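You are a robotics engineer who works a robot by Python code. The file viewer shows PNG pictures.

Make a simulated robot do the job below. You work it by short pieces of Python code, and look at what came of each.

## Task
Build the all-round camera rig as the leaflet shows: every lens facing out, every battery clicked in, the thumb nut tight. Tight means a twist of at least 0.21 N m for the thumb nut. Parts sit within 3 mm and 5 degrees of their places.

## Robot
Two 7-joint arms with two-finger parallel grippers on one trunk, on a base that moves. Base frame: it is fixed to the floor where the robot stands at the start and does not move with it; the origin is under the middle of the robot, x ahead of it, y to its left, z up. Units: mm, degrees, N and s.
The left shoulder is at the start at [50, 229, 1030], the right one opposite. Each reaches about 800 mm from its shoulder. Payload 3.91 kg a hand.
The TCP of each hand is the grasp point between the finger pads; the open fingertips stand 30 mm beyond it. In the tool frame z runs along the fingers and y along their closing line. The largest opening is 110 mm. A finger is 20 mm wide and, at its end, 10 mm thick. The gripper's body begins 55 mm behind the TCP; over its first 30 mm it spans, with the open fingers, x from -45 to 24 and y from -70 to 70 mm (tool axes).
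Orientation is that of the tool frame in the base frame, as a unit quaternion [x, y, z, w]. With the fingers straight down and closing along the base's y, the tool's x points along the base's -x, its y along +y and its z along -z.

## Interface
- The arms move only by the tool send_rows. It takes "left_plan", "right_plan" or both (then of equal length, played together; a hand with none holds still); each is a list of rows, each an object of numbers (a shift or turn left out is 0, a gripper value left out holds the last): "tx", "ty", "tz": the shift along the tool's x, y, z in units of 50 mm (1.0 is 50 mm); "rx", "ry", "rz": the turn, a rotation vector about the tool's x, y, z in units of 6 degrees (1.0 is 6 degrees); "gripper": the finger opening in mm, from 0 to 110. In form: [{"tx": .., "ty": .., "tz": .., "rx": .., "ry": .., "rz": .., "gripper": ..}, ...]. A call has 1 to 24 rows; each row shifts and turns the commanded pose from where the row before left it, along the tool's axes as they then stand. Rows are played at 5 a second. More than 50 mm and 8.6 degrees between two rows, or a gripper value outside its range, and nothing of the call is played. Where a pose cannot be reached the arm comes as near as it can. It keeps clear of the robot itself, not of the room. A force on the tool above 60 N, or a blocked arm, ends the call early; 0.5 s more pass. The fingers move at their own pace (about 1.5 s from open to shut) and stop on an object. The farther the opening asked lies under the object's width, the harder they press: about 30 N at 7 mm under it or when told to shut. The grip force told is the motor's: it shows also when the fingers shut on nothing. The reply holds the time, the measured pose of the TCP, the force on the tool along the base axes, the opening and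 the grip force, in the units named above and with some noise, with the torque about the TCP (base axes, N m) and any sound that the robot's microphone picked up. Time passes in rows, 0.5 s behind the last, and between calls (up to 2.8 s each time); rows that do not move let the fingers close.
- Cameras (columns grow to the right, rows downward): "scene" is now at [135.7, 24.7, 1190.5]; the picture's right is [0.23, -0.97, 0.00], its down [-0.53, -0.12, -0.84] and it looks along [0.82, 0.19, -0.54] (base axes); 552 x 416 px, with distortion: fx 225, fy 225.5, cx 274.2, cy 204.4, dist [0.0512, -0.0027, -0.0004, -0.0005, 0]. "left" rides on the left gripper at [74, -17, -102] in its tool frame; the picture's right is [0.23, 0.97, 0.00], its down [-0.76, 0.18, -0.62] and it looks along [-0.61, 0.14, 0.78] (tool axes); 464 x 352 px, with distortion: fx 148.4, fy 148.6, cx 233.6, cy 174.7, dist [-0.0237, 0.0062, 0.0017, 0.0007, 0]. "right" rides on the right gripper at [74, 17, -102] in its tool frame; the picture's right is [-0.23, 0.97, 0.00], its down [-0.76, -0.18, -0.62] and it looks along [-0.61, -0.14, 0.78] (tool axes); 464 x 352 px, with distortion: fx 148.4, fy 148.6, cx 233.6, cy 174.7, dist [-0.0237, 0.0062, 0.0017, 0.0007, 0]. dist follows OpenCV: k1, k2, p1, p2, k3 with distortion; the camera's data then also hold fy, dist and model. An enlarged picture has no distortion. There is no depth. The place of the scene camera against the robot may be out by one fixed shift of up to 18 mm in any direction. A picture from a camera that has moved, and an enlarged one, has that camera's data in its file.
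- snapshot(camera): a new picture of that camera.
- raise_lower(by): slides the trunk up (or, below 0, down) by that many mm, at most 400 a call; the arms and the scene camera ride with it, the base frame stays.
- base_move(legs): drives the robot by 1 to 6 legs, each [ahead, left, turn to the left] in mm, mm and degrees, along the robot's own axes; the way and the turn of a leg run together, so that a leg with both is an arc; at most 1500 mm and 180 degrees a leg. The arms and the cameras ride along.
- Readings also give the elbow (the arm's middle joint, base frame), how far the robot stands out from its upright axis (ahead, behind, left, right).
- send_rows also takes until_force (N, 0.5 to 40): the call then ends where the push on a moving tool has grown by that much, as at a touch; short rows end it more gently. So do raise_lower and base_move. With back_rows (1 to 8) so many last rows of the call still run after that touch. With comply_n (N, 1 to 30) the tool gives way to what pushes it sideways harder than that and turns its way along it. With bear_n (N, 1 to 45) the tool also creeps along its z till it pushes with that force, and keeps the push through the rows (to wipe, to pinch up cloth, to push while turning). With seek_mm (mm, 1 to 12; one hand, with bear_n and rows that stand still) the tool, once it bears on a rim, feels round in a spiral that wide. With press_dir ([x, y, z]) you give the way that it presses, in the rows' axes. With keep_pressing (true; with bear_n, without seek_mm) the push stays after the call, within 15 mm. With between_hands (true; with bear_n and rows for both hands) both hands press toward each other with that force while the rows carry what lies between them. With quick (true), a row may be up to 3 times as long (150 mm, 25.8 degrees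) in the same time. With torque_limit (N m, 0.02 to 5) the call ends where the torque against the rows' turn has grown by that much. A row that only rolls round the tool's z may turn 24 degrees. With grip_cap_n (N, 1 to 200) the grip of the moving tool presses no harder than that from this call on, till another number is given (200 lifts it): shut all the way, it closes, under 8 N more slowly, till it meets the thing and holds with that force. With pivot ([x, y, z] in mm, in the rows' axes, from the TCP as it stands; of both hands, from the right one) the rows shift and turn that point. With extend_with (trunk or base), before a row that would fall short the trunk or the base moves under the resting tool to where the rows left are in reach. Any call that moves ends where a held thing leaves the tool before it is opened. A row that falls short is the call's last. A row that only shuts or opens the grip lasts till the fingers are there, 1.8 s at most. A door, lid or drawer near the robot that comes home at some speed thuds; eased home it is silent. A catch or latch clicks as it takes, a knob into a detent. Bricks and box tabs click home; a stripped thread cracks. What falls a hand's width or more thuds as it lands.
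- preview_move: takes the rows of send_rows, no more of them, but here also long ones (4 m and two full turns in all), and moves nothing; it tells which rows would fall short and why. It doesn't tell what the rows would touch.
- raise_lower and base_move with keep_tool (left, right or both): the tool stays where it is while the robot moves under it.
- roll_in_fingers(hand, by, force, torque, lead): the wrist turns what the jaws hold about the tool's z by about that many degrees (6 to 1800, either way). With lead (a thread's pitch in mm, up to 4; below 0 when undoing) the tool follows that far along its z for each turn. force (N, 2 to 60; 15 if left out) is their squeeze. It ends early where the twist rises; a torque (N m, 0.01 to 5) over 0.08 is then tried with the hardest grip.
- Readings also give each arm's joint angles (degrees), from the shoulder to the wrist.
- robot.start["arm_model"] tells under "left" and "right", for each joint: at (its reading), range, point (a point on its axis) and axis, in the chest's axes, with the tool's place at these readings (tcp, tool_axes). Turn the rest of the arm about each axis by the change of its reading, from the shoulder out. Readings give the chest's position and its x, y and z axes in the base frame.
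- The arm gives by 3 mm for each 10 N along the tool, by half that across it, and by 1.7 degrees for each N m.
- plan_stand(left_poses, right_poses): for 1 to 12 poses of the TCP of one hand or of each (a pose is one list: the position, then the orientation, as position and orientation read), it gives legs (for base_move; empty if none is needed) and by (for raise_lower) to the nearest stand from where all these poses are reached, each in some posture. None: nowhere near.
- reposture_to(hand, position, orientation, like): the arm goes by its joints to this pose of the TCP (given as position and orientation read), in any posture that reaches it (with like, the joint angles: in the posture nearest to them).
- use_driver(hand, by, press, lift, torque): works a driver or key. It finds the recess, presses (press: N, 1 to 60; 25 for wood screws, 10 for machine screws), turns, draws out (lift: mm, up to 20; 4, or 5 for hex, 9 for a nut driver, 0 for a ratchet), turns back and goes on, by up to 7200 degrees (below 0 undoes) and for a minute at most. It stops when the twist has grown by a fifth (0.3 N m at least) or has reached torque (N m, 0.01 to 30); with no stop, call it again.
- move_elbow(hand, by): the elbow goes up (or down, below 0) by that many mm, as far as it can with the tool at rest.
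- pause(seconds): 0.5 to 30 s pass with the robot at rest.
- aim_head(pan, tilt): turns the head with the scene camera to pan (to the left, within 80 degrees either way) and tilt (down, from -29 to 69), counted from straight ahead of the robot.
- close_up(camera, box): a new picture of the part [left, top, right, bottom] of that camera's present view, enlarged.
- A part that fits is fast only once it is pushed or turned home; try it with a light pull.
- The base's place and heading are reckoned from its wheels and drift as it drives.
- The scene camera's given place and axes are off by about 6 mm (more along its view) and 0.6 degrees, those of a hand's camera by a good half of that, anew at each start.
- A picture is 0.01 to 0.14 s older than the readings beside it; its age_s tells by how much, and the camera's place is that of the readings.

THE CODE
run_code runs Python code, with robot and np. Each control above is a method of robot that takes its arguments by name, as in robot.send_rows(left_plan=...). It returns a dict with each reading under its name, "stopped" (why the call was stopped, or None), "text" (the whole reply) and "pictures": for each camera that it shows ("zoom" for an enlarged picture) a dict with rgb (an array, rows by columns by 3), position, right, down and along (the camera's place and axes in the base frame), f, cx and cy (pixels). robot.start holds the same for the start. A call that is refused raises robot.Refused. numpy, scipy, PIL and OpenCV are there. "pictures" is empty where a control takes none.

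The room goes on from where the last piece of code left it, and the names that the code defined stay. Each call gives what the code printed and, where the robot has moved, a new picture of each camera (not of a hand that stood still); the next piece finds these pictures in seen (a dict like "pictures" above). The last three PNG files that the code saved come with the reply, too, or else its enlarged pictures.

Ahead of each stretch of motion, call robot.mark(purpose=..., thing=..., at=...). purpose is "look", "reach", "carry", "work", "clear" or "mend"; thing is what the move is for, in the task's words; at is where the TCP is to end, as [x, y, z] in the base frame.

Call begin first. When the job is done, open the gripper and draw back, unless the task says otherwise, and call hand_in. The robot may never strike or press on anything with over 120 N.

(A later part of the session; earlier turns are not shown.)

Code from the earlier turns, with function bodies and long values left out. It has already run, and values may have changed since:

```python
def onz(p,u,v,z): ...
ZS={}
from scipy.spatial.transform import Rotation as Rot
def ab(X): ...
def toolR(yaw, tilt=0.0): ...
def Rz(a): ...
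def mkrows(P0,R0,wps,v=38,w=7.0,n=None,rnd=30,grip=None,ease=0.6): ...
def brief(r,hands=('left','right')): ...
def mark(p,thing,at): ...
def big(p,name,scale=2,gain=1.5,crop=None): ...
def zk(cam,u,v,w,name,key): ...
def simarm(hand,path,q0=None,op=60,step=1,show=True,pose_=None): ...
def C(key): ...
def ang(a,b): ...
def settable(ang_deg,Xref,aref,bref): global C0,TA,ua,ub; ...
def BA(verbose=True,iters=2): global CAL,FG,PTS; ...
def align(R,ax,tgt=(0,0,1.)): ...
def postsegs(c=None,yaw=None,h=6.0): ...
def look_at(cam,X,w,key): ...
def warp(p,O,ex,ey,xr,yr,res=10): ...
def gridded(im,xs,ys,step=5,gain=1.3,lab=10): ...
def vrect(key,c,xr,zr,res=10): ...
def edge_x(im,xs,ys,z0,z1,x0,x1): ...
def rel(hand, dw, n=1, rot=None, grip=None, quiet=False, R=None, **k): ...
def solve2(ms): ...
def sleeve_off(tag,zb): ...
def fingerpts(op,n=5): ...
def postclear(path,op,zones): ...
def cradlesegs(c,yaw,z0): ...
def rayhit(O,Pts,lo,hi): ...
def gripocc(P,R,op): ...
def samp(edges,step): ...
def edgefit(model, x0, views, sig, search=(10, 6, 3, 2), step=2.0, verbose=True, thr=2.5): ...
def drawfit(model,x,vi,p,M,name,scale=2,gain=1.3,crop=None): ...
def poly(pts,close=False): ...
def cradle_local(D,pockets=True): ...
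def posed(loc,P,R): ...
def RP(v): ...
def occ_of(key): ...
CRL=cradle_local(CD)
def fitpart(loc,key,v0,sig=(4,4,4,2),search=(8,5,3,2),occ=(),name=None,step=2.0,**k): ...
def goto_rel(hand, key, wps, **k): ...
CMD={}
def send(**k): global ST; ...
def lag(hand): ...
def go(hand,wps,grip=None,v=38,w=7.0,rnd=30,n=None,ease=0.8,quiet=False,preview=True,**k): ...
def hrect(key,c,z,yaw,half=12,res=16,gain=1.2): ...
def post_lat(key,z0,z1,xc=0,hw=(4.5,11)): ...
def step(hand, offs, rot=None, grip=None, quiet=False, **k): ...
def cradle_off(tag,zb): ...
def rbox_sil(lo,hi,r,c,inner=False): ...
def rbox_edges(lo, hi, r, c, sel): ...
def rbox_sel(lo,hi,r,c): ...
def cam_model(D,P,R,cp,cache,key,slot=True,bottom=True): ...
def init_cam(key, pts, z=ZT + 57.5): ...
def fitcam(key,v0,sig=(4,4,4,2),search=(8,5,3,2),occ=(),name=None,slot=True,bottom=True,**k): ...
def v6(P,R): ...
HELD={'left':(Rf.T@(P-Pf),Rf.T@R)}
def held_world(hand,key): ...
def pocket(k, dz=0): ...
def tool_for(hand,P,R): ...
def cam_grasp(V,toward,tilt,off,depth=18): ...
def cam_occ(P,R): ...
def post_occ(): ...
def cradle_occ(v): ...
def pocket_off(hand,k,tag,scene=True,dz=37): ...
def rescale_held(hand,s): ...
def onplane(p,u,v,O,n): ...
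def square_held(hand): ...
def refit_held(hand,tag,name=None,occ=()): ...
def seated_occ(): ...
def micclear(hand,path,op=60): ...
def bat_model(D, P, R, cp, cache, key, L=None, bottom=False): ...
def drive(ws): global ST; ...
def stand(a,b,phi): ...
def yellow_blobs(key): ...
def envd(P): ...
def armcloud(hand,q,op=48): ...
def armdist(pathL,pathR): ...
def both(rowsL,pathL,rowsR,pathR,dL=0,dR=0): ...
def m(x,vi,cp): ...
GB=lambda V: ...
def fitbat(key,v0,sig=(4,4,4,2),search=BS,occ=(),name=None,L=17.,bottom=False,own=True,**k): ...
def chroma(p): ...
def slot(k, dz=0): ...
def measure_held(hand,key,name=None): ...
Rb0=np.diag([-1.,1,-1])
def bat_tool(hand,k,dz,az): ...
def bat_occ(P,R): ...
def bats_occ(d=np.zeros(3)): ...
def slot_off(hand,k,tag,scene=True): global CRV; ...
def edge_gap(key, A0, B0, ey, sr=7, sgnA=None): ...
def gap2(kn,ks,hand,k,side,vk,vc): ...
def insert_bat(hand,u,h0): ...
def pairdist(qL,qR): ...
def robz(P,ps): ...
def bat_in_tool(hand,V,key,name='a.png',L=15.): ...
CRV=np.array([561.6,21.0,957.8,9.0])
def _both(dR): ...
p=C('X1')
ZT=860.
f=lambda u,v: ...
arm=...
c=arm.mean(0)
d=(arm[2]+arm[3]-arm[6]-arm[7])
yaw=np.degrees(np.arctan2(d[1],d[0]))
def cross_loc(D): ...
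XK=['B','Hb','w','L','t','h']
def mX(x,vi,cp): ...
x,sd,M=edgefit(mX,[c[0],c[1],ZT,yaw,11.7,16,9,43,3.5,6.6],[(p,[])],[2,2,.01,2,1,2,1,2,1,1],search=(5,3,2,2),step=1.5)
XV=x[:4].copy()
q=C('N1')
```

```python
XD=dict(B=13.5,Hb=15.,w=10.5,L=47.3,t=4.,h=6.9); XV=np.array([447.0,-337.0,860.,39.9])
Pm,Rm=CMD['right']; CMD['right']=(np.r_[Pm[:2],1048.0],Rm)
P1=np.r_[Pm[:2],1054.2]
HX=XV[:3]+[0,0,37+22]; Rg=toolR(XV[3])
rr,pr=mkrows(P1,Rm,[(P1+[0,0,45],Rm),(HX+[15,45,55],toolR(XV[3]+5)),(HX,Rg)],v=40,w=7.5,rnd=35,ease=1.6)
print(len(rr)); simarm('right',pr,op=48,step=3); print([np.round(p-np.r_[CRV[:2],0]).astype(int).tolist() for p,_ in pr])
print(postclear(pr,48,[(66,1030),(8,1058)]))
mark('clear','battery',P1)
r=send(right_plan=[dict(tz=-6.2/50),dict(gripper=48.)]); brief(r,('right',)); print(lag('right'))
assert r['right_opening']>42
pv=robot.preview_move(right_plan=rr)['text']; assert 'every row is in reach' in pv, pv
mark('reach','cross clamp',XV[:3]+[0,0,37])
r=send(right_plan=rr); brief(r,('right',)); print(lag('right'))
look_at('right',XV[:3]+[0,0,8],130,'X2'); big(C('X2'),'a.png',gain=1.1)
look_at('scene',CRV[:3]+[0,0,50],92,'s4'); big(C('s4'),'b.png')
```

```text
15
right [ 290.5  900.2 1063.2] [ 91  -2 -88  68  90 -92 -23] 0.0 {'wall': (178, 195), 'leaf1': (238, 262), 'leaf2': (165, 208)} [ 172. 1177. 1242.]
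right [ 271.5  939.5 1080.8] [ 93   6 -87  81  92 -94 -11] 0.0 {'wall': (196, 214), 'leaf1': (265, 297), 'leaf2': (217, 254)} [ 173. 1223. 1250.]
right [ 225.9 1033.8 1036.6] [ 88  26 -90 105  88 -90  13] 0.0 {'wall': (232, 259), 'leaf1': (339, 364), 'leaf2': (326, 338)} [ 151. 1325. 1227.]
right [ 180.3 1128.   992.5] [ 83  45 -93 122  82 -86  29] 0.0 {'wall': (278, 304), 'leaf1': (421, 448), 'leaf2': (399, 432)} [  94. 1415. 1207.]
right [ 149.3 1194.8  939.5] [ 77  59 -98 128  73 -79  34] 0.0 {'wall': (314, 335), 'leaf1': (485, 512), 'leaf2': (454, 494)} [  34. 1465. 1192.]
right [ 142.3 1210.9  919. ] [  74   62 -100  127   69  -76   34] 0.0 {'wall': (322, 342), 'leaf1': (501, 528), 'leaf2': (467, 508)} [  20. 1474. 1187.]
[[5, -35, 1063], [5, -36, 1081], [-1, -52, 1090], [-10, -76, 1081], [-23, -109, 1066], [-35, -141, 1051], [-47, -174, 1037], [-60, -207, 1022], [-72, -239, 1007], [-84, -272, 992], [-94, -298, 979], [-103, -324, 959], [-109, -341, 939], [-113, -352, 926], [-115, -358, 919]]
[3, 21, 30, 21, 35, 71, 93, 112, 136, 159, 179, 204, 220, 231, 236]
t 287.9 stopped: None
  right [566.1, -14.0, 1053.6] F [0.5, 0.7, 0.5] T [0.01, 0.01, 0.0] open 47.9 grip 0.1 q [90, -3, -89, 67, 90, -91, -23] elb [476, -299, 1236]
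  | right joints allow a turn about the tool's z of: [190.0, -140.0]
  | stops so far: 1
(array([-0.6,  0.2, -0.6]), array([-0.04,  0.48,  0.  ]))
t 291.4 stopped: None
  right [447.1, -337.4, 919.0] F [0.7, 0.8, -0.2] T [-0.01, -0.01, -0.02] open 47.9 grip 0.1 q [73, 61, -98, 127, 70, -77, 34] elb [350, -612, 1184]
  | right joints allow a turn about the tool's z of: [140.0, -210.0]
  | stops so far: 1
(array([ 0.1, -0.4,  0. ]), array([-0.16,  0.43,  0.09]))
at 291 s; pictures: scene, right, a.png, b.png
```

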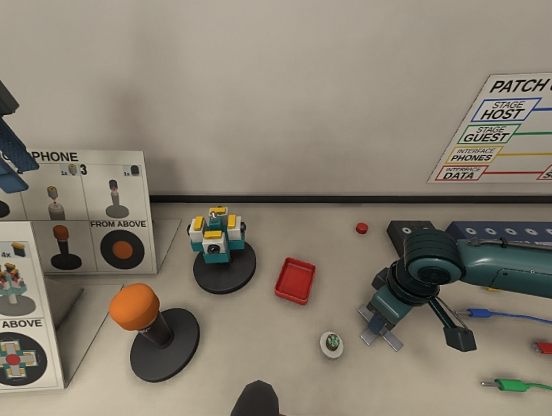

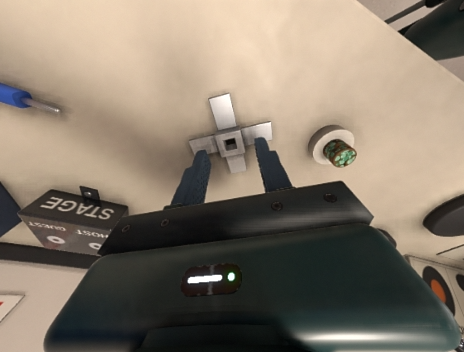

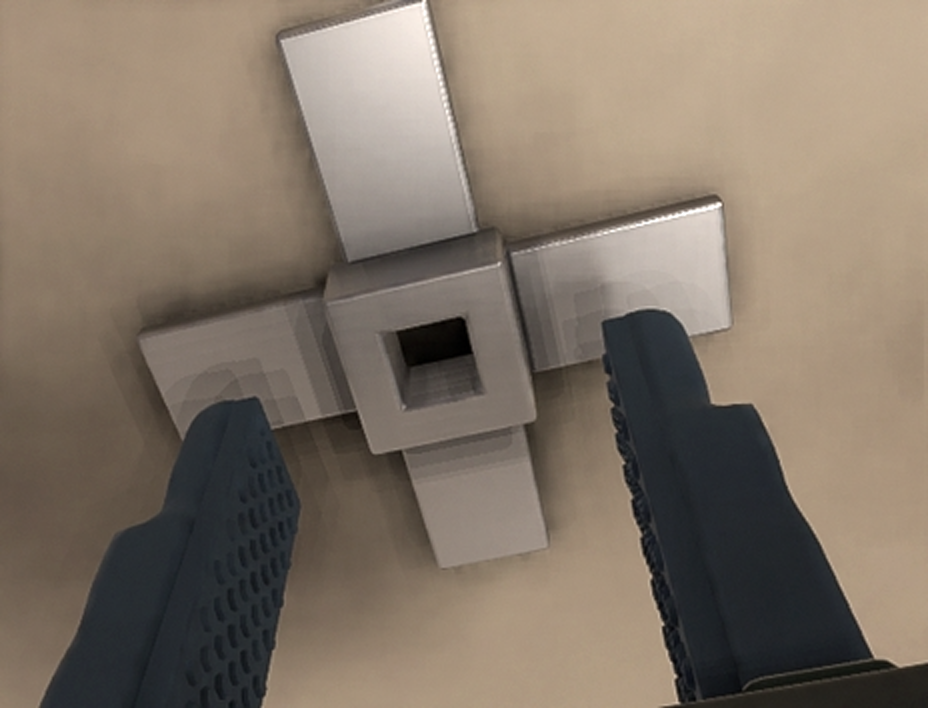

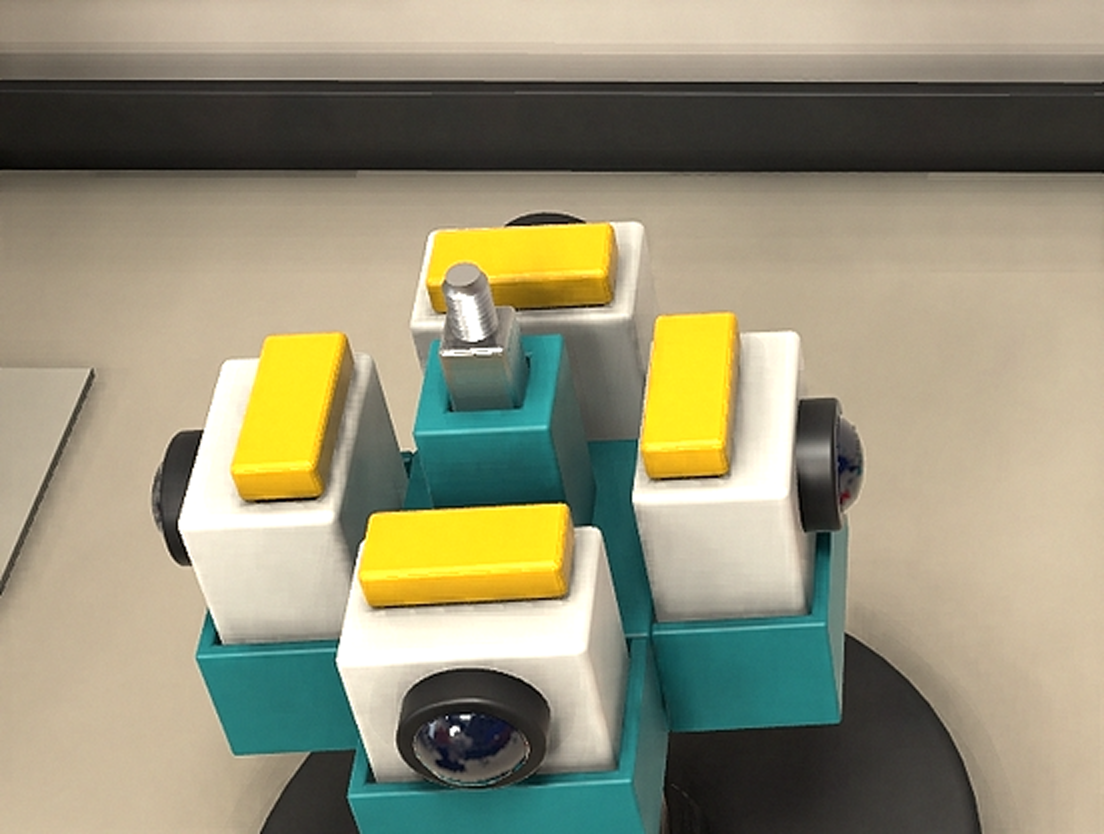

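```python
def cross_model(D,P,R,cp,cache,key,r=0.8,hole=True):
    c=R.T@(cp-P); B,Hb,w,L,t,h=[D[k] for k in XK]
    bx=[([-B,-B,0],[B,B,Hb]),([-L,-w,0],[L,w,t]),([-w,-L,0],[w,L,t])]
    if key not in cache: cache[key]=[rbox_sel(lo,hi,r,c) for lo,hi in bx]
    E=[]
    for (lo,hi),sel in zip(bx,cache[key]): E+=rbox_edges(lo,hi,r,c,sel)
    if hole: E+=poly([[-h,-h,Hb-.3],[h,-h,Hb-.3],[h,h,Hb-.3],[-h,h,Hb-.3]],True)
    return np.array(E)@R.T+P,[(P,R,np.array(lo)+.5,np.array(hi)-.5) for lo,hi in bx]
cache={}
def mJ(x,vi,cp): return cross_model(dict(zip(XK,x[8:])),*RP(x[4*vi:4*vi+4]),cp,cache,vi)
x0=np.r_[446.5,-335,860,39.9,446,-336,860,39.9,[XD[k] for k in XK]]
b0=onz(C('X2'),*f(433,358),875); x0[4:6]=b0[:2]; print(b0)
x,sd,M=edgefit(mJ,x0,[(C('X1'),[]),(C('X2'),occ_of('X2'))],[2,2,.3,2,3,3,3,2,1,2,1,2,1,1],search=(7,5,3,2,2),step=1.5)
print(x.round(2),sd.round(2)); drawfit(mJ,x,0,C('X1'),M,'a.png'); drawfit(mJ,x,1,C('X2'),M,'b.png',gain=1.1)
Pf,Rf=ZS['X2']['tool']; print('offset',(x[4:7]-Pf).round(2),'yaw diff',x[7]-np.degrees(np.arctan2(-Rf[1,0],-Rf[0,0])))
```

```text
[ 444.4439133  -340.61185409  875.        ]
n [300, 273] rms 0.44
[ 447.22 -335.45  860.01   39.98  446.31 -339.71  860.4    39.91   13.85
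   12.74   10.4    47.23    2.45    6.67] [0.08 0.08 0.15 0.06 0.1  0.06 0.25 0.07 0.04 0.15 0.04 0.06 0.18 0.05]
offset [ -0.87  -2.01 -58.05] yaw diff -0.1057490812796189
at 291 s; pictures: a.png, b.png
```

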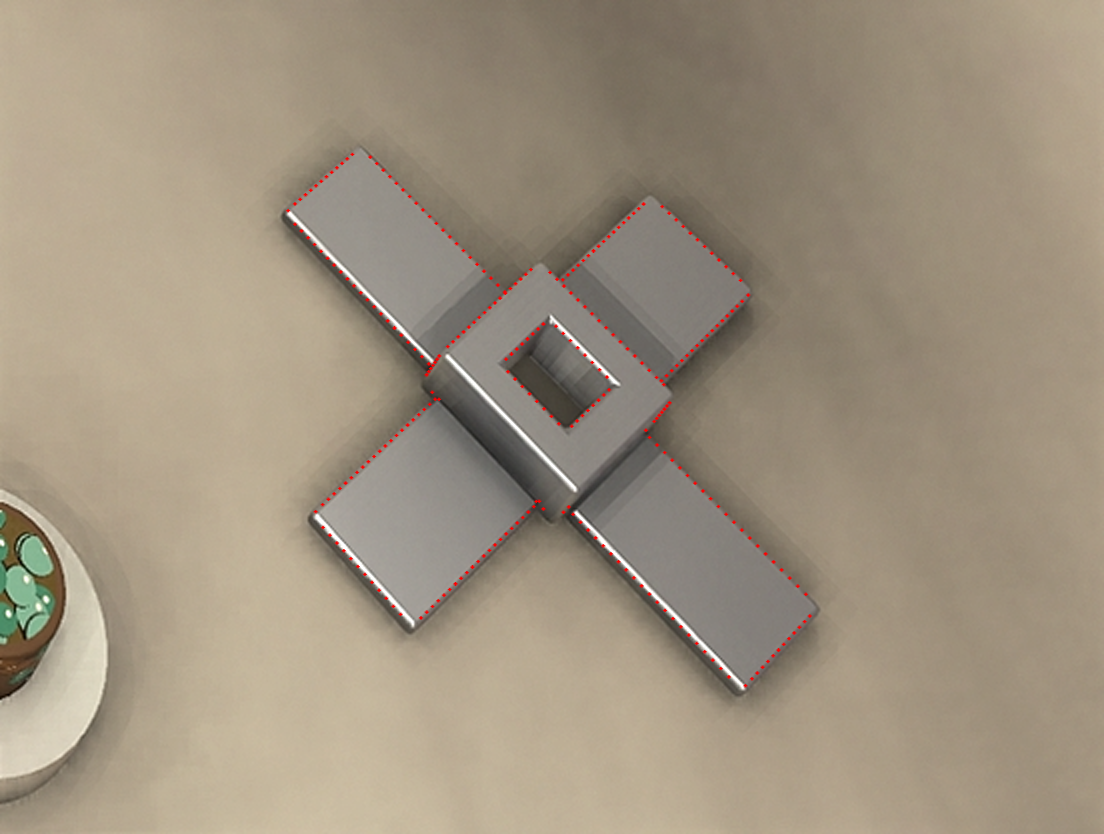

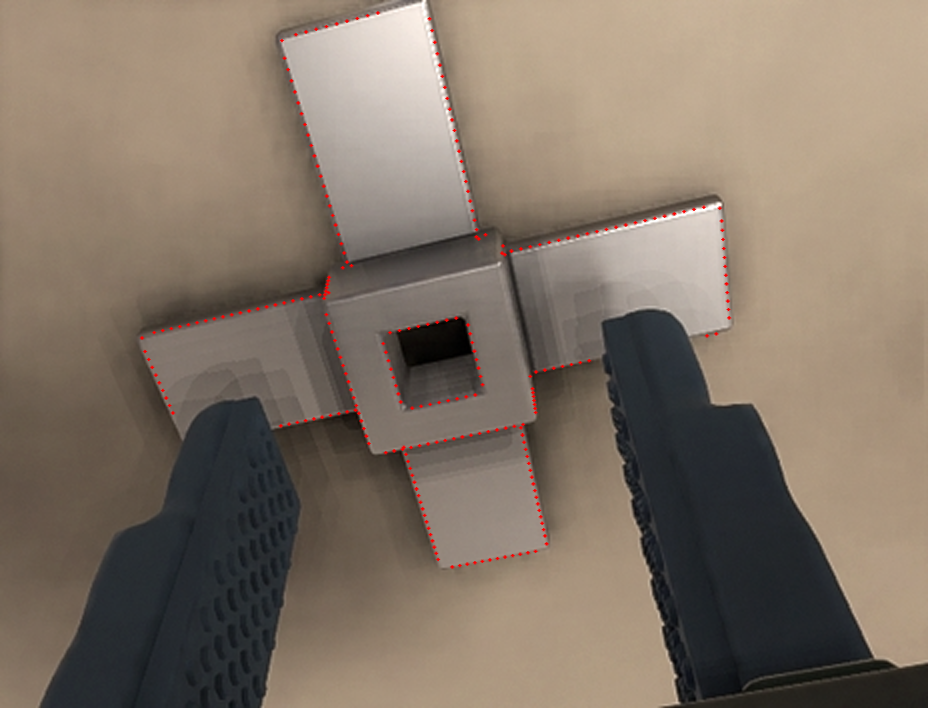

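```python
XD=dict(B=13.8,Hb=14.2,w=10.5,L=47.3,t=3.7,h=6.7)
def fitcross(key,v0,sig=(3,3,2,2),search=(7,5,3,2,2),occ=(),name=None,own=True,**k):
    cache={}; m=lambda x,vi,cp: cross_model(XD,*RP(x),cp,cache,vi,**k)
    x,sd,M=edgefit(m,v0,[(C(key),(occ_of(key) if own else [])+list(occ))],sig,search=search,step=1.5,verbose=False)
    if name: drawfit(m,x,0,C(key),M,name,gain=1.2)
    print(key,np.round(x,2).tolist(),'+-',sd.round(2)); return x
xv=fitcross('X2',[446.3,-339.7,859.5,39.9]); d=xv[:3]-Pf; print(d)
u=np.array([d[0],d[1]-0.2,0]); dz=d[2]+37.2-0.6
print(dz)
r=step('right',[u*.6+[0,0,dz*.2],u+[0,0,dz*.5],u+[0,0,dz*.78],u+[0,0,dz*.94],u+[0,0,dz]],grip=40,until_force=5)
look_at('right',xv[:3]+[0,0,8],140,'X3'); xv=fitcross('X3',xv,name='a.png'); Pf,Rf=ZS['X3']['tool']; d=xv[:3]-Pf; print(d.round(2),(Rf.T@d).round(2))
```

```text
X2 [446.69, -339.51, 858.6, 39.99] +- [0.08 0.05 0.19 0.08]
[ -0.48901305  -1.81280727 -59.85413869]
-23.254138694351035
t 292.8 stopped: None
  right [446.2, -340.6, 894.4] F [0.3, 0.8, 0.9] T [0.0, -0.01, 0.0] open 39.9 grip 0.1 q [72, 60, -101, 125, 67, -74, 34] elb [349, -609, 1174]
  | right joints allow a turn about the tool's z of: [140.0, -210.0]
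  | stops so far: 1
  lag [-0.3 -1.6 -1.3] [-0.05  0.47  0.23]
X3 [446.25, -340.1, 859.09, 39.83] +- [0.07 0.05 0.16 0.08]
[ -0.44   0.42 -35.66] [-0.21  0.44 35.66]
at 293 s; pictures: scene, right, a.png
```

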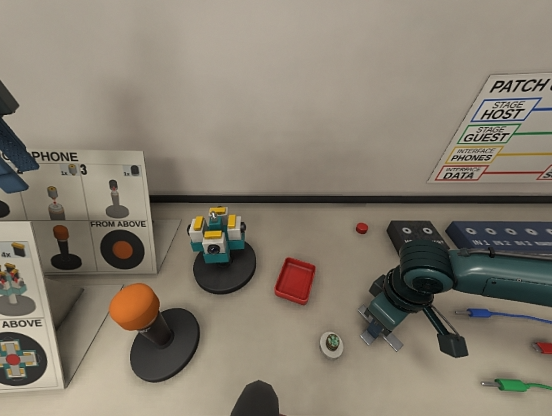

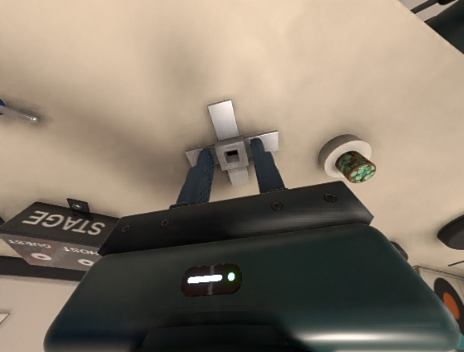

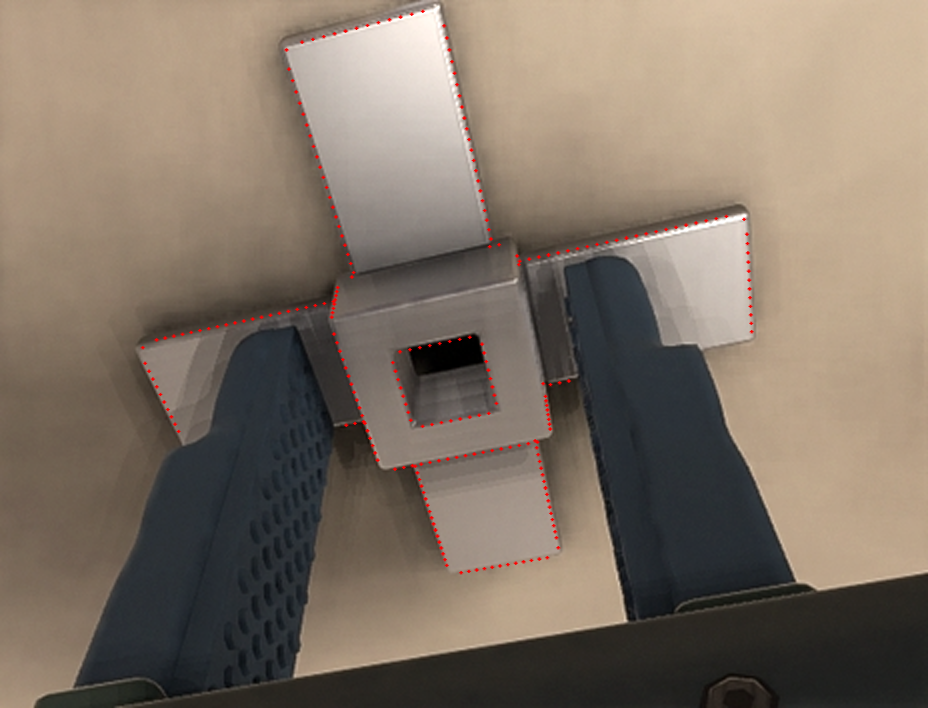

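```python
r=send(right_plan=[dict(gripper=0.)]); brief(r,('right',)); print(lag('right'))
look_at('right',xv[:3]+[0,0,8],140,'X4'); xv=fitcross('X4',xv,name='a.png'); Pf,Rf=ZS['X4']['tool']; Px,Rx=RP(xv); print((Rf.T@(Px-Pf)).round(2),np.degrees(Rot.from_matrix(Rf.T@Rx@Rb0.T).as_rotvec()).round(2))
# the post, from the head camera
look_at('scene',CRV[:3]+[0,0,85],46,'P1'); big(C('P1'),'b.png',gain=1.2)
```

```text
t 293.4 stopped: None
  right [446.2, -340.5, 894.4] F [-0.5, 0.7, -0.5] T [0.0, 0.0, 0.0] open 27.4 grip 29.6 q [72, 60, -101, 125, 67, -74, 34] elb [349, -609, 1174]
  | right joints allow a turn about the tool's z of: [140.0, -210.0]
  | stops so far: 1
(array([-0.3, -1.5, -1.3]), array([-0.05,  0.47,  0.23]))
X4 [446.66, -340.46, 859.07, 39.75] +- [0.08 0.06 0.17 0.08]
[-0.28 -0.12 35.68] [ 0.27 -0.44  0.32]
at 293 s; pictures: scene, right, a.png, b.png
```

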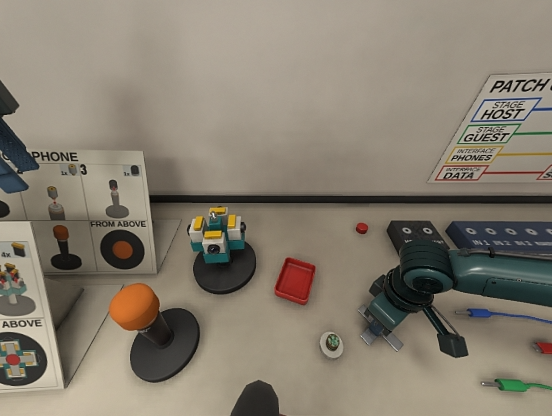

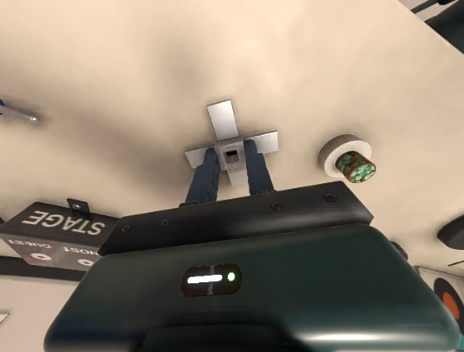

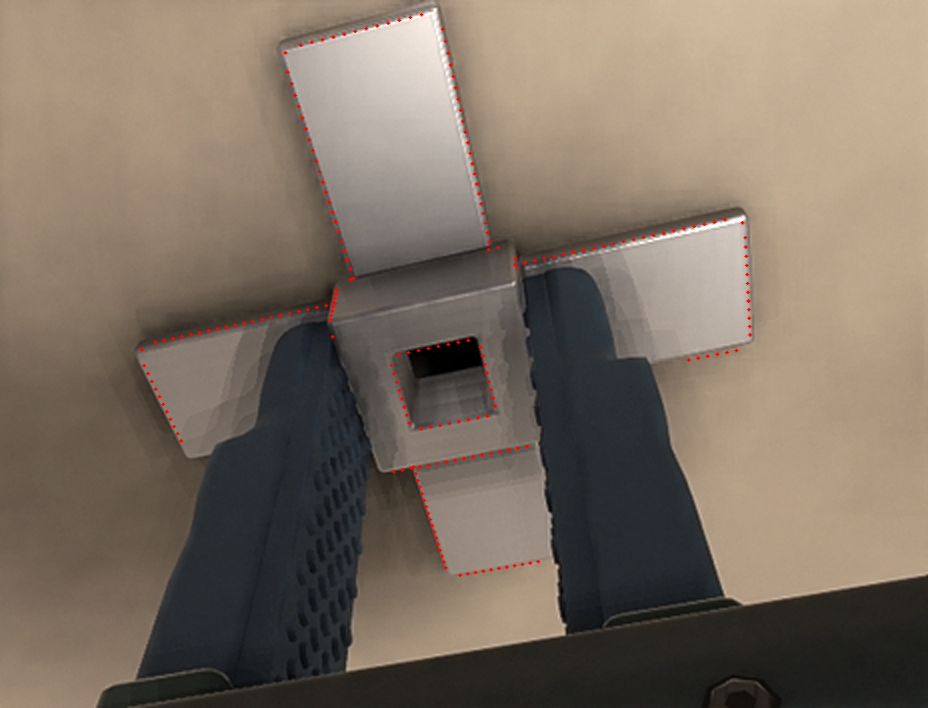

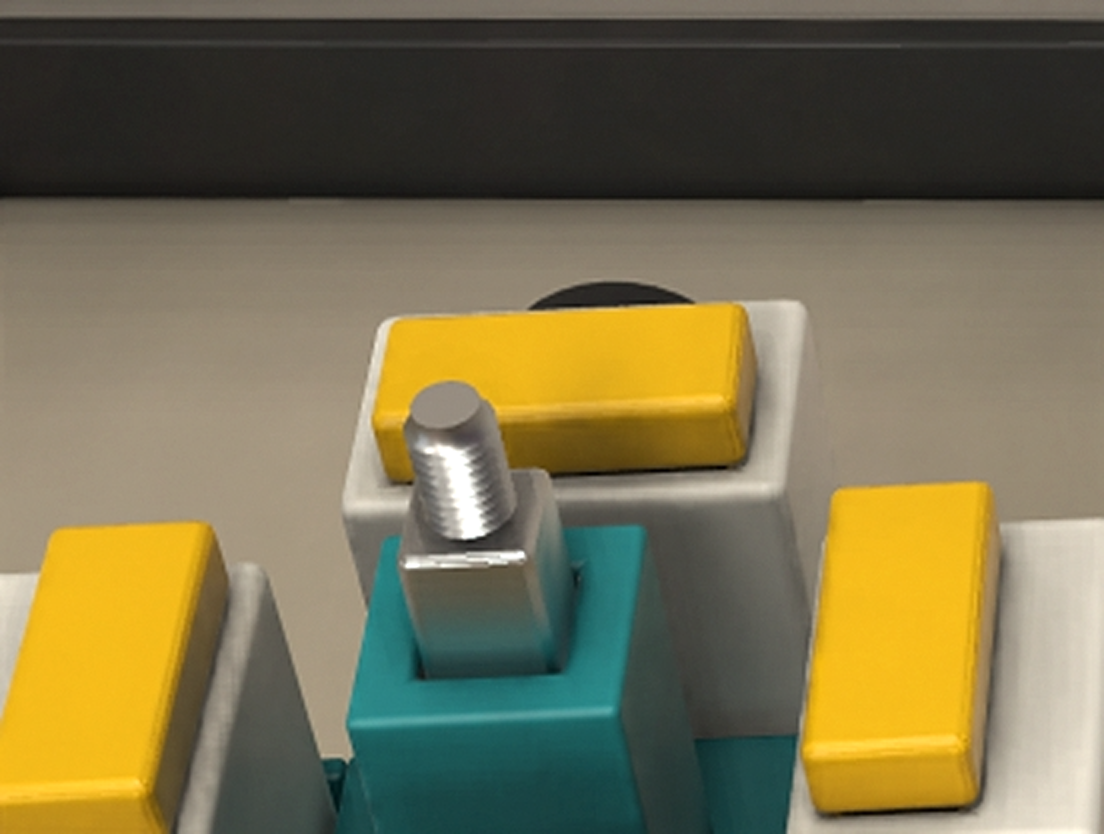

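```python
HELD['right']=(np.array([-0.28,-0.1,35.7]),Rb0.copy())
def circ(r,z,n=24): return poly([[r*np.cos(t),r*np.sin(t),z] for t in np.linspace(0,2*np.pi,n,endpoint=False)],True)
def post_model(x,cp,cache,key):
    P,R=np.array([x[0],x[1],x[2]]),Rz(x[3]); c=R.T@(cp-P); s=x[4]; lo=[-s,-s,-13.]; hi=[s,s,0.]
    if key not in cache: cache[key]=[k for k in rbox_sel(lo,hi,.6,c) if max(rbox_sil(lo,hi,.6,c)[k][0][2],rbox_sil(lo,hi,.6,c)[k][1][2])>-5]
    E=rbox_edges(lo,hi,.6,c,cache[key])+circ(x[6],x[5])
    return np.array(E)@R.T+P,[(P,R,[-3.9,-3.9,0],[3.9,3.9,x[5]-1.2])]
for key,nm in (('L6','a.png'),('P1','b.png')):
    vcr=fitpart(CRL,'L6' if key=='L6' else 's4',CRV+([0,0,0,0] if key=='L6' else [-1.3,3.7,0,0]),occ=post_occ()+seated_occ()+bats_occ(),verbose=False)
    cache={}; m=lambda x,vi,cp: post_model(x,cp,cache,vi)
    x,sd,M=edgefit(m,[vcr[0],vcr[1],vcr[2]+86,vcr[3],6,13.3,3.1],[(C(key),[])],[1,1,.5,3,.2,.5,.3],search=(5,3,2,2),step=.6)
    print((x-np.r_[vcr,0,0,0]).round(2),sd.round(2)); drawfit(m,x,0,C(key),M,nm,gain=1.1)
```

```text
L6 [561.97  20.71 958.8    8.98] +- [0.03 0.07 0.35 0.05]
n [80] rms 0.41
[ 3.000e-02 -7.000e-02  8.596e+01 -1.930e+00  5.720e+00  1.326e+01
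  3.150e+00] [0.06 0.14 0.25 1.08 0.05 0.24 0.08]
s4 [560.68  24.69 958.1    9.06] +- [0.28 0.15 0.36 0.07]
n [75] rms 0.3
[-0.94 -0.65 85.66 -0.2   5.86 13.08  2.98] [0.24 0.12 0.22 0.98 0.05 0.14 0.04]
at 293 s; pictures: a.png, b.png
```

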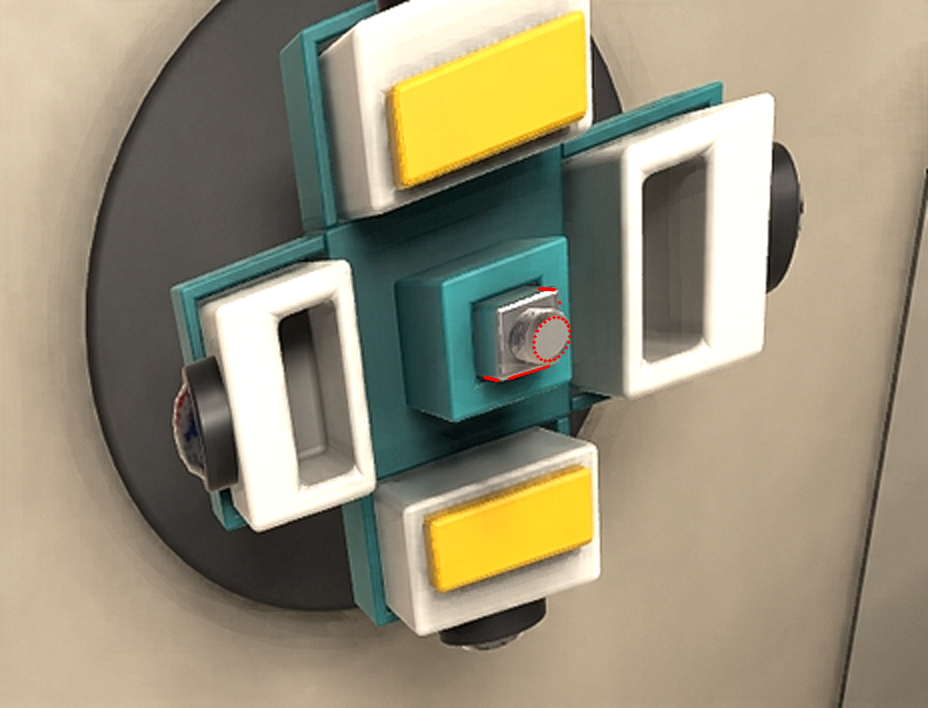

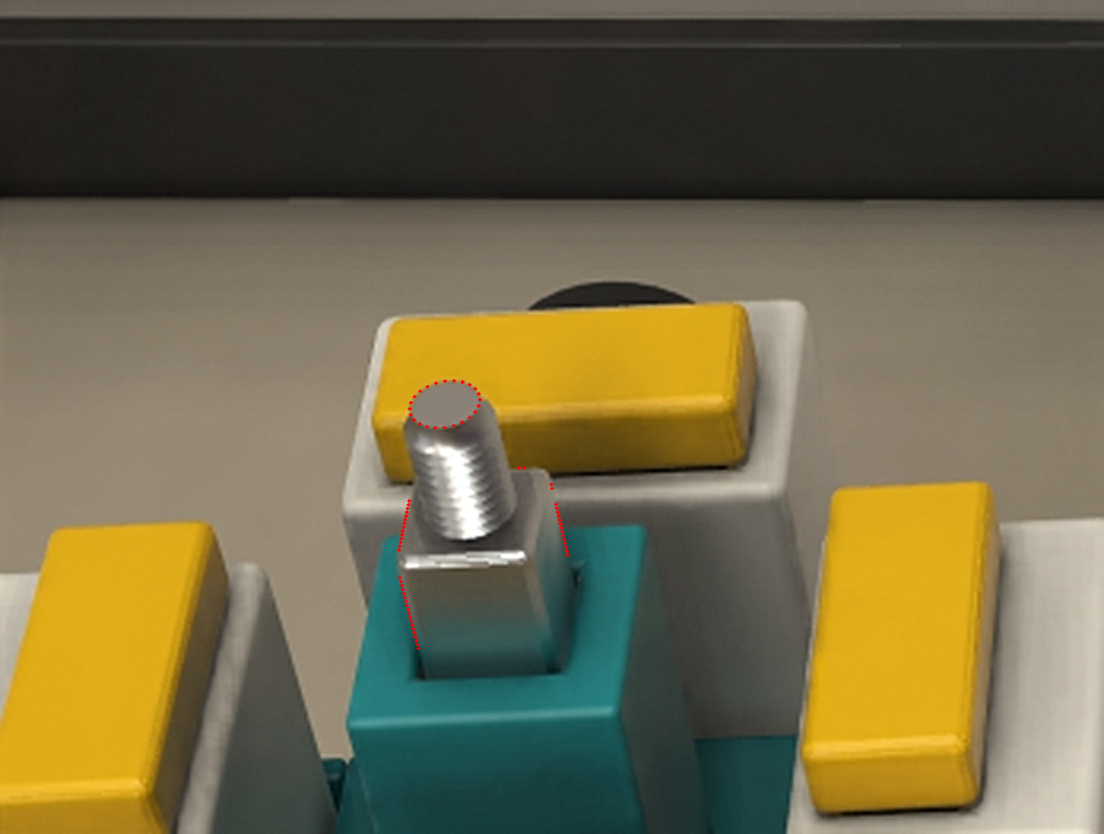

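```python
CRV=np.array([561.9,21.1,957.9,9.1]); POST=CRV[:2]+[-0.3,-0.3]
Pt,Rt=tool_for('right',np.r_[POST,1057.2+7],Rz(9.3)); P0,R0=CMD['right']
rr,pr=mkrows(P0,R0,[(P0+[0,0,70],R0),(Pt+[-25,-85,16],toolR(14)),(Pt+[0,0,14],Rt),(Pt,Rt)],v=36,w=7,rnd=45,ease=2.0)
print(len(rr)); simarm('right',pr,op=27,step=4); print([np.round(p-np.r_[CRV[:2],35.7]).astype(int).tolist() for p,_ in pr]); print(min(both([],[],rr,pr)[2]))
pv=robot.preview_move(right_plan=rr)['text']; assert 'every row is in reach' in pv, pv
mark('carry','cross clamp',np.r_[POST,1029+35.7])
r=send(right_plan=rr); brief(r,('right',)); print(lag('right'))
def cross_occ(P,R): B,Hb,w,L,t,h=[XD[k] for k in XK]; return [(P,R,lo,hi) for lo,hi in [([-B,-B,0],[B,B,Hb]),([-L,-w,0],[L,w,t]),([-w,-L,0],[w,L,t])]]
def cross_off(tag):
    kw='xw'+tag; look_at('right',CRV[:3]+[0,0,70],170,kw); Ph,Rh=held_world('right',kw)
    vx=fitcross(kw,v6(Ph,Rh),sig=(1,1,.3,1,2,2),search=(4,3,2,2),name='b.png'); Px,Rx=RP(vx)
    vc=fitpart(CRL,kw,[*CRV,0,0],sig=(4,4,4,2,.5,.5),occ=cross_occ(Ph,Rh)+post_occ()+seated_occ()+bats_occ(),name='a.png',verbose=False)
    Pc,Rc=RP(vc); T=Pc+Rc@[0,0,86]
    print('held: cross minus post shoulder',(Ph-T).round(2),'yaw',round(v6(Ph,Rh)[3]-vc[3],2),' fit:',(Px-T).round(2),round(vx[3]-vc[3],2),'tilt',(vx[4:]-vc[4:]).round(2))
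    look_at('scene',CRV[:3]+[0,0,85],92,'xs'+tag); big(C('xs'+tag),'c.png',gain=1.3)
    return Ph-T,vc,vx
d,vc,vx=cross_off('a')
```

```text
18
right [ 141.5 1212.9  902.7] [  73   62 -101  126   68  -75   34] 0.0 {'wall': (322, 342), 'leaf1': (503, 530), 'leaf2': (467, 507)} [  19. 1473. 1180.]
right [ 156.1 1179.1  984.6] [ 82  57 -94 129  80 -85  41] 0.0 {'wall': (310, 328), 'leaf1': (469, 499), 'leaf2': (442, 486)} [  48. 1458. 1205.]
right [ 204.5 1066.5 1048.5] [ 89  33 -88 113  90 -92  60] 0.0 {'wall': (270, 280), 'leaf1': (360, 397), 'leaf2': (328, 379)} [ 135. 1359. 1229.]
right [ 253.4  952.2 1108.6] [ 96   9 -85  86  95 -96  69] 0.0 {'wall': (233, 231), 'leaf1': (264, 317), 'leaf2': (217, 284)} [ 170. 1239. 1263.]
right [ 288.3  864.8 1106.8] [ 96 -10 -86  58  94 -96  65] 0.0 {'wall': (204, 196), 'leaf1': (188, 252), 'leaf2': (125, 205)} [ 163. 1136. 1266.]
right [ 288.3  864.8 1099.9] [ 96 -10 -86  59  93 -95  65] 0.0 {'wall': (204, 196), 'leaf1': (187, 249), 'leaf2': (123, 201)} [ 163. 1137. 1262.]
[[-115, -360, 867], [-115, -360, 881], [-115, -360, 901], [-112, -350, 927], [-104, -325, 949], [-95, -296, 965], [-85, -267, 981], [-75, -238, 997], [-66, -209, 1013], [-56, -179, 1029], [-47, -150, 1045], [-37, -121, 1060], [-28, -90, 1073], [-18, -58, 1079], [-10, -31, 1079], [-4, -12, 1077], [-1, 0, 1071], [-1, 0, 1064]]
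118
t 297.3 stopped: None
  right [563.8, 20.8, 1099.3] F [0.0, -0.9, 0.0] T [0.02, -0.01, 0.01] open 27.4 grip 30.2 q [95, -11, -86, 57, 93, -96, 64] elb [462, -260, 1260]
  | right joints allow a turn about the tool's z of: [110.0, -230.0]
  | stops so far: 1
(array([ 2.5, -0.1, -0.6]), array([-0.14,  0.33,  0.34]))
xwa [563.37, 20.71, 1063.41, 9.09, -0.72, -0.37] +- [0.09 0.05 0.12 0.11 0.25 0.22]
xwa [ 5.6198e+02  2.1840e+01  9.6032e+02  9.2500e+00 -8.9000e-01  4.0000e-01] +- [0.09 0.1  0.48 0.08 0.15 0.18]
held: cross minus post shoulder [ 1.18 -2.34 17.04] yaw 0.32  fit: [ 0.79 -2.46 17.1 ] -0.16 tilt [ 0.18 -0.77]
at 297 s; pictures: scene, right, b.png, a.png, c.png
```

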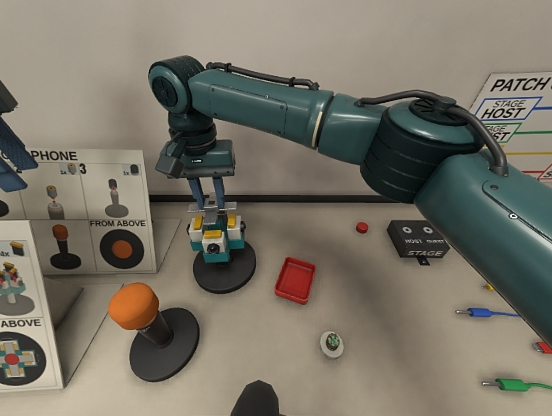

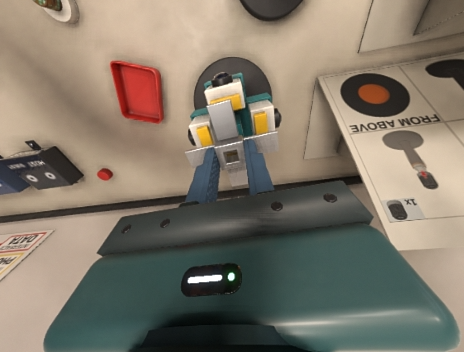

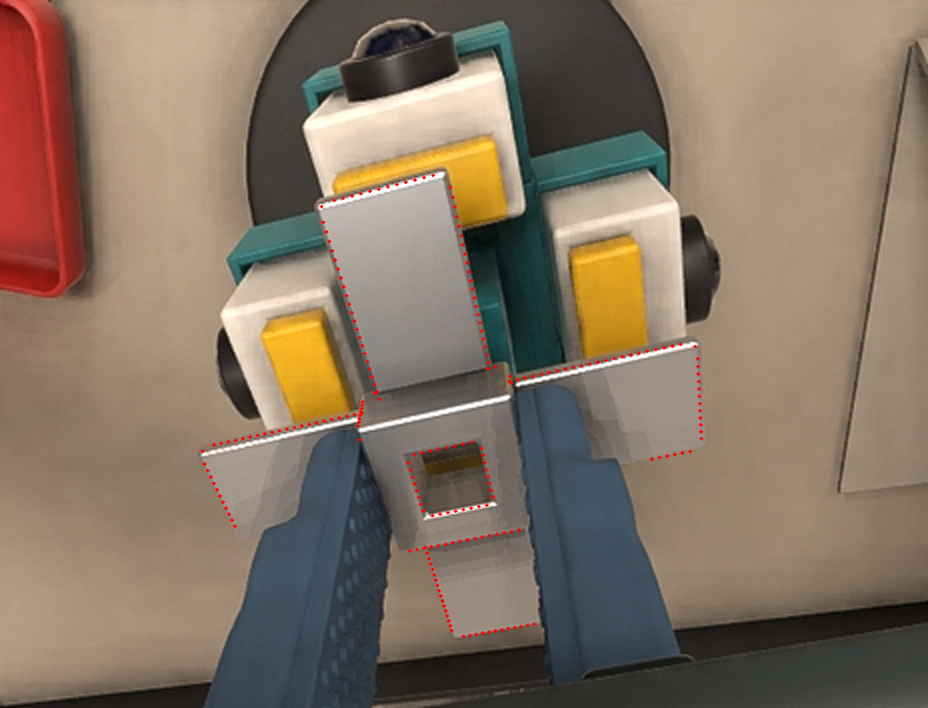

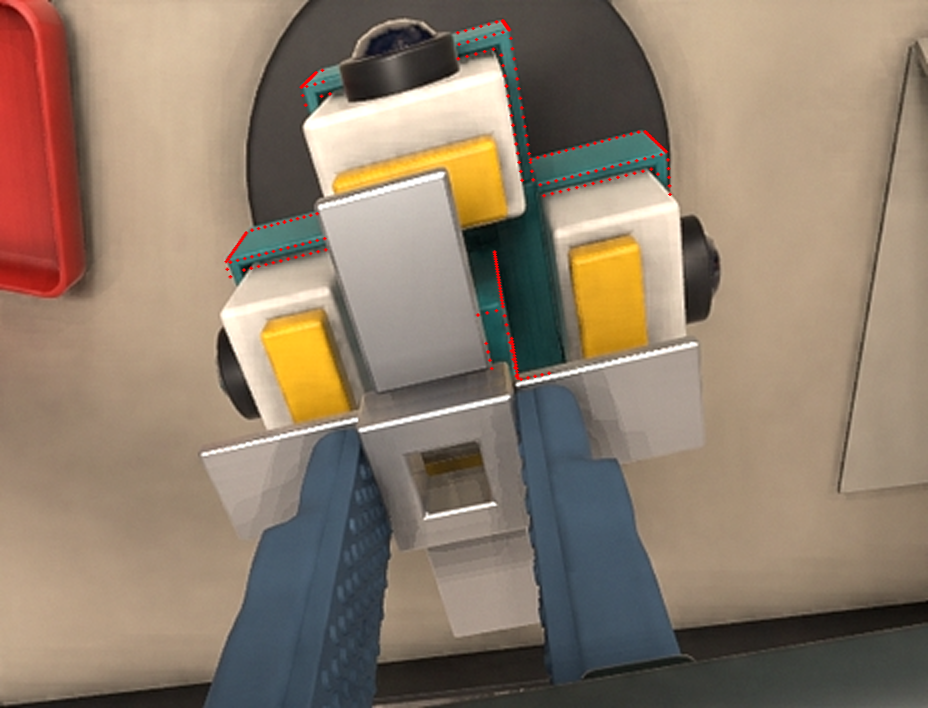

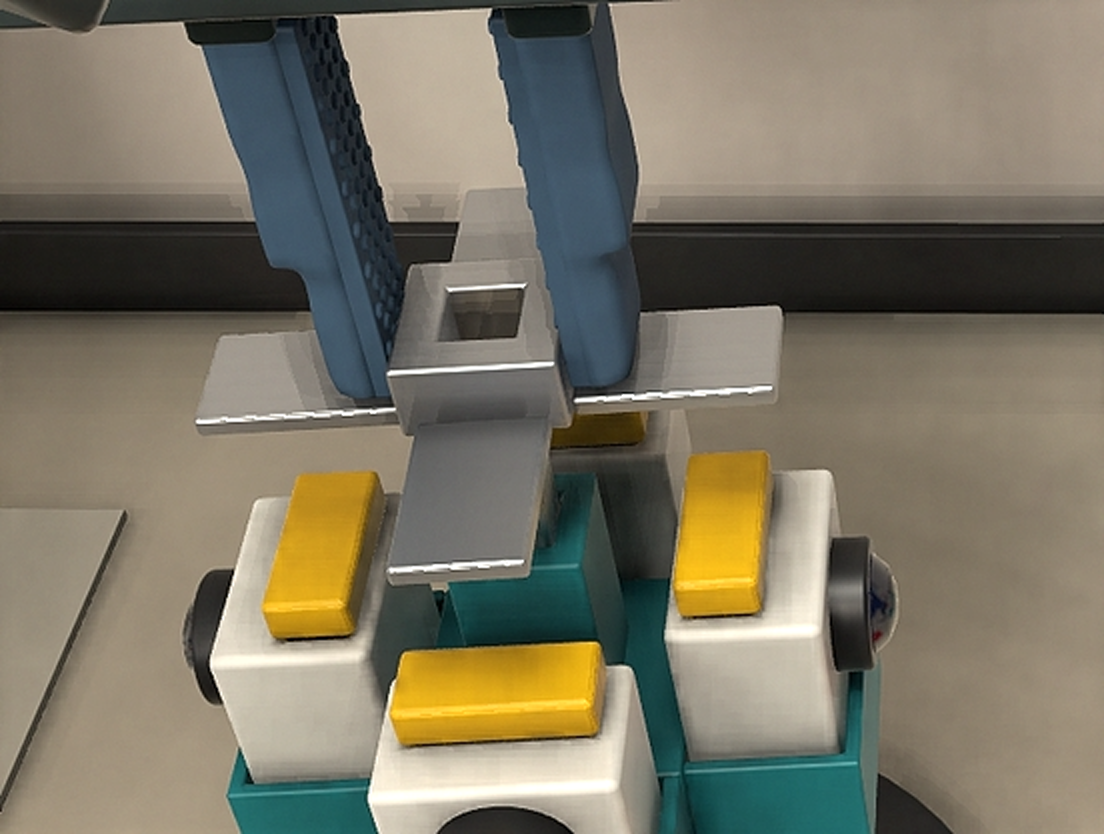

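```python
Ph,Rh=held_world('right','xwa')
vc=fitpart(CRL,'xwa',[*CRV,0,0],sig=(3,3,.4,1,.15,.15),occ=cross_occ(Ph,Rh)+post_occ()+seated_occ()+bats_occ(),search=(5,3,2,2),name='a.png',verbose=False)
Pc,Rc=RP(vc); print('hand: cross minus cradle axis',(Ph-(Pc+Rc@[0,0,86])).round(2))
g=gripocc(*ZS['xwa']['tool'],27.4); sh=np.array([-1.3,3.6,0.2])
vs=fitpart(CRL,'xsa',CRV+np.r_[sh,0],sig=(3,3,.4,1),occ=cross_occ(Ph+sh,Rh)+post_occ()+seated_occ()+bats_occ(sh),search=(5,3,2,2),verbose=False)
vxs=fitcross('xsa',v6(Ph+vs[:3]-vc[:3],Rh),sig=(2,2,.3,1,1,1),occ=[(P_+sh,R_,lo,hi) for P_,R_,lo,hi in g],name='b.png')
print('head: cross minus cradle axis',(vxs[:3]-vs[:3]-[0,0,86]).round(2), 'cam moved',C('xsa')['position']-C('P1')['position'])
# caps: head picture s4 gives each cap against the cradle; then find them in the hand picture
v4=fitpart(CRL,'s4',CRV+np.r_[sh,0],sig=(3,3,.4,1),occ=post_occ()+seated_occ()+bats_occ(sh),verbose=False)
CAPS={}
for k in range(4):
    P_,R_=slot(k); x=fitbat('s4',np.r_[P_+v4[:3]-CRV[:3]+[0,0,1.5],CRV[3]+90*k],sig=(2,2,.3,2),L=.5,search=(5,3,2,2),verbose=False); CAPS[k]=x-np.r_[v4[:3],0]
    print('  rel',(Rz(v4[3]+90*k).T@CAPS[k][:3]).round(2))
for k in (1,2,3):
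    x0=CAPS[k]+np.r_[vc[:3],0]; x=fitbat('xwa',x0,sig=(2,2,.2,1),L=.5,search=(5,3,2,2),occ=cross_occ(Ph,Rh),verbose=False); print('   diff',(x-x0).round(2))
```

```text
xwa [ 5.6212e+02  2.2100e+01  9.5808e+02  9.0900e+00 -9.0000e-02  6.0000e-02] +- [0.07 0.07 0.19 0.08 0.07 0.07]
hand: cross minus cradle axis [ 1.54 -1.4  19.27]
xsa [560.64  24.54 958.13   9.06] +- [0.16 0.08 0.18 0.09]
xsa [562.45, 23.1, 1063.42, 10.6, 0.24, 1.42] +- [0.18 0.09 0.14 0.12 0.15 0.17]
head: cross minus cradle axis [ 1.81 -1.44 19.28] cam moved [ 0.09984914 -0.10024294 -2.20034265]
s4 [560.68  24.69 958.11   9.07] +- [0.14 0.08 0.17 0.07]
s4 [595.74, 29.43, 1028.66, 9.29] +- [0.17 0.1  0.15 0.48]
  rel [35.38 -0.84 70.56]
s4 [554.67, 59.41, 1028.68, 98.98] +- [0.16 0.09 0.15 0.28]
  rel [35.23  0.46 70.58]
s4 [525.44, 19.07, 1028.67, 189.22] +- [0.13 0.09 0.15 0.37]
  rel [35.68 -0.   70.56]
s4 [566.16, -9.93, 1028.66, 279.29] +- [0.17 0.09 0.15 0.32]
  rel [ 3.505e+01 -4.000e-02  7.056e+01]
xwa [555.84, 57.19, 1028.65, 99.19] +- [0.12 0.09 0.1  0.39]
   diff [-0.28  0.37 -0.02  0.21]
xwa [527.06, 16.83, 1028.64, 189.36] +- [0.07 0.09 0.1  0.31]
   diff [ 0.17  0.35 -0.    0.14]
xwa [567.57, -12.55, 1028.63, 279.15] +- [0.13 0.11 0.1  0.43]
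   diff [-0.04 -0.04 -0.01 -0.15]
at 297 s; pictures: a.png, b.png
```

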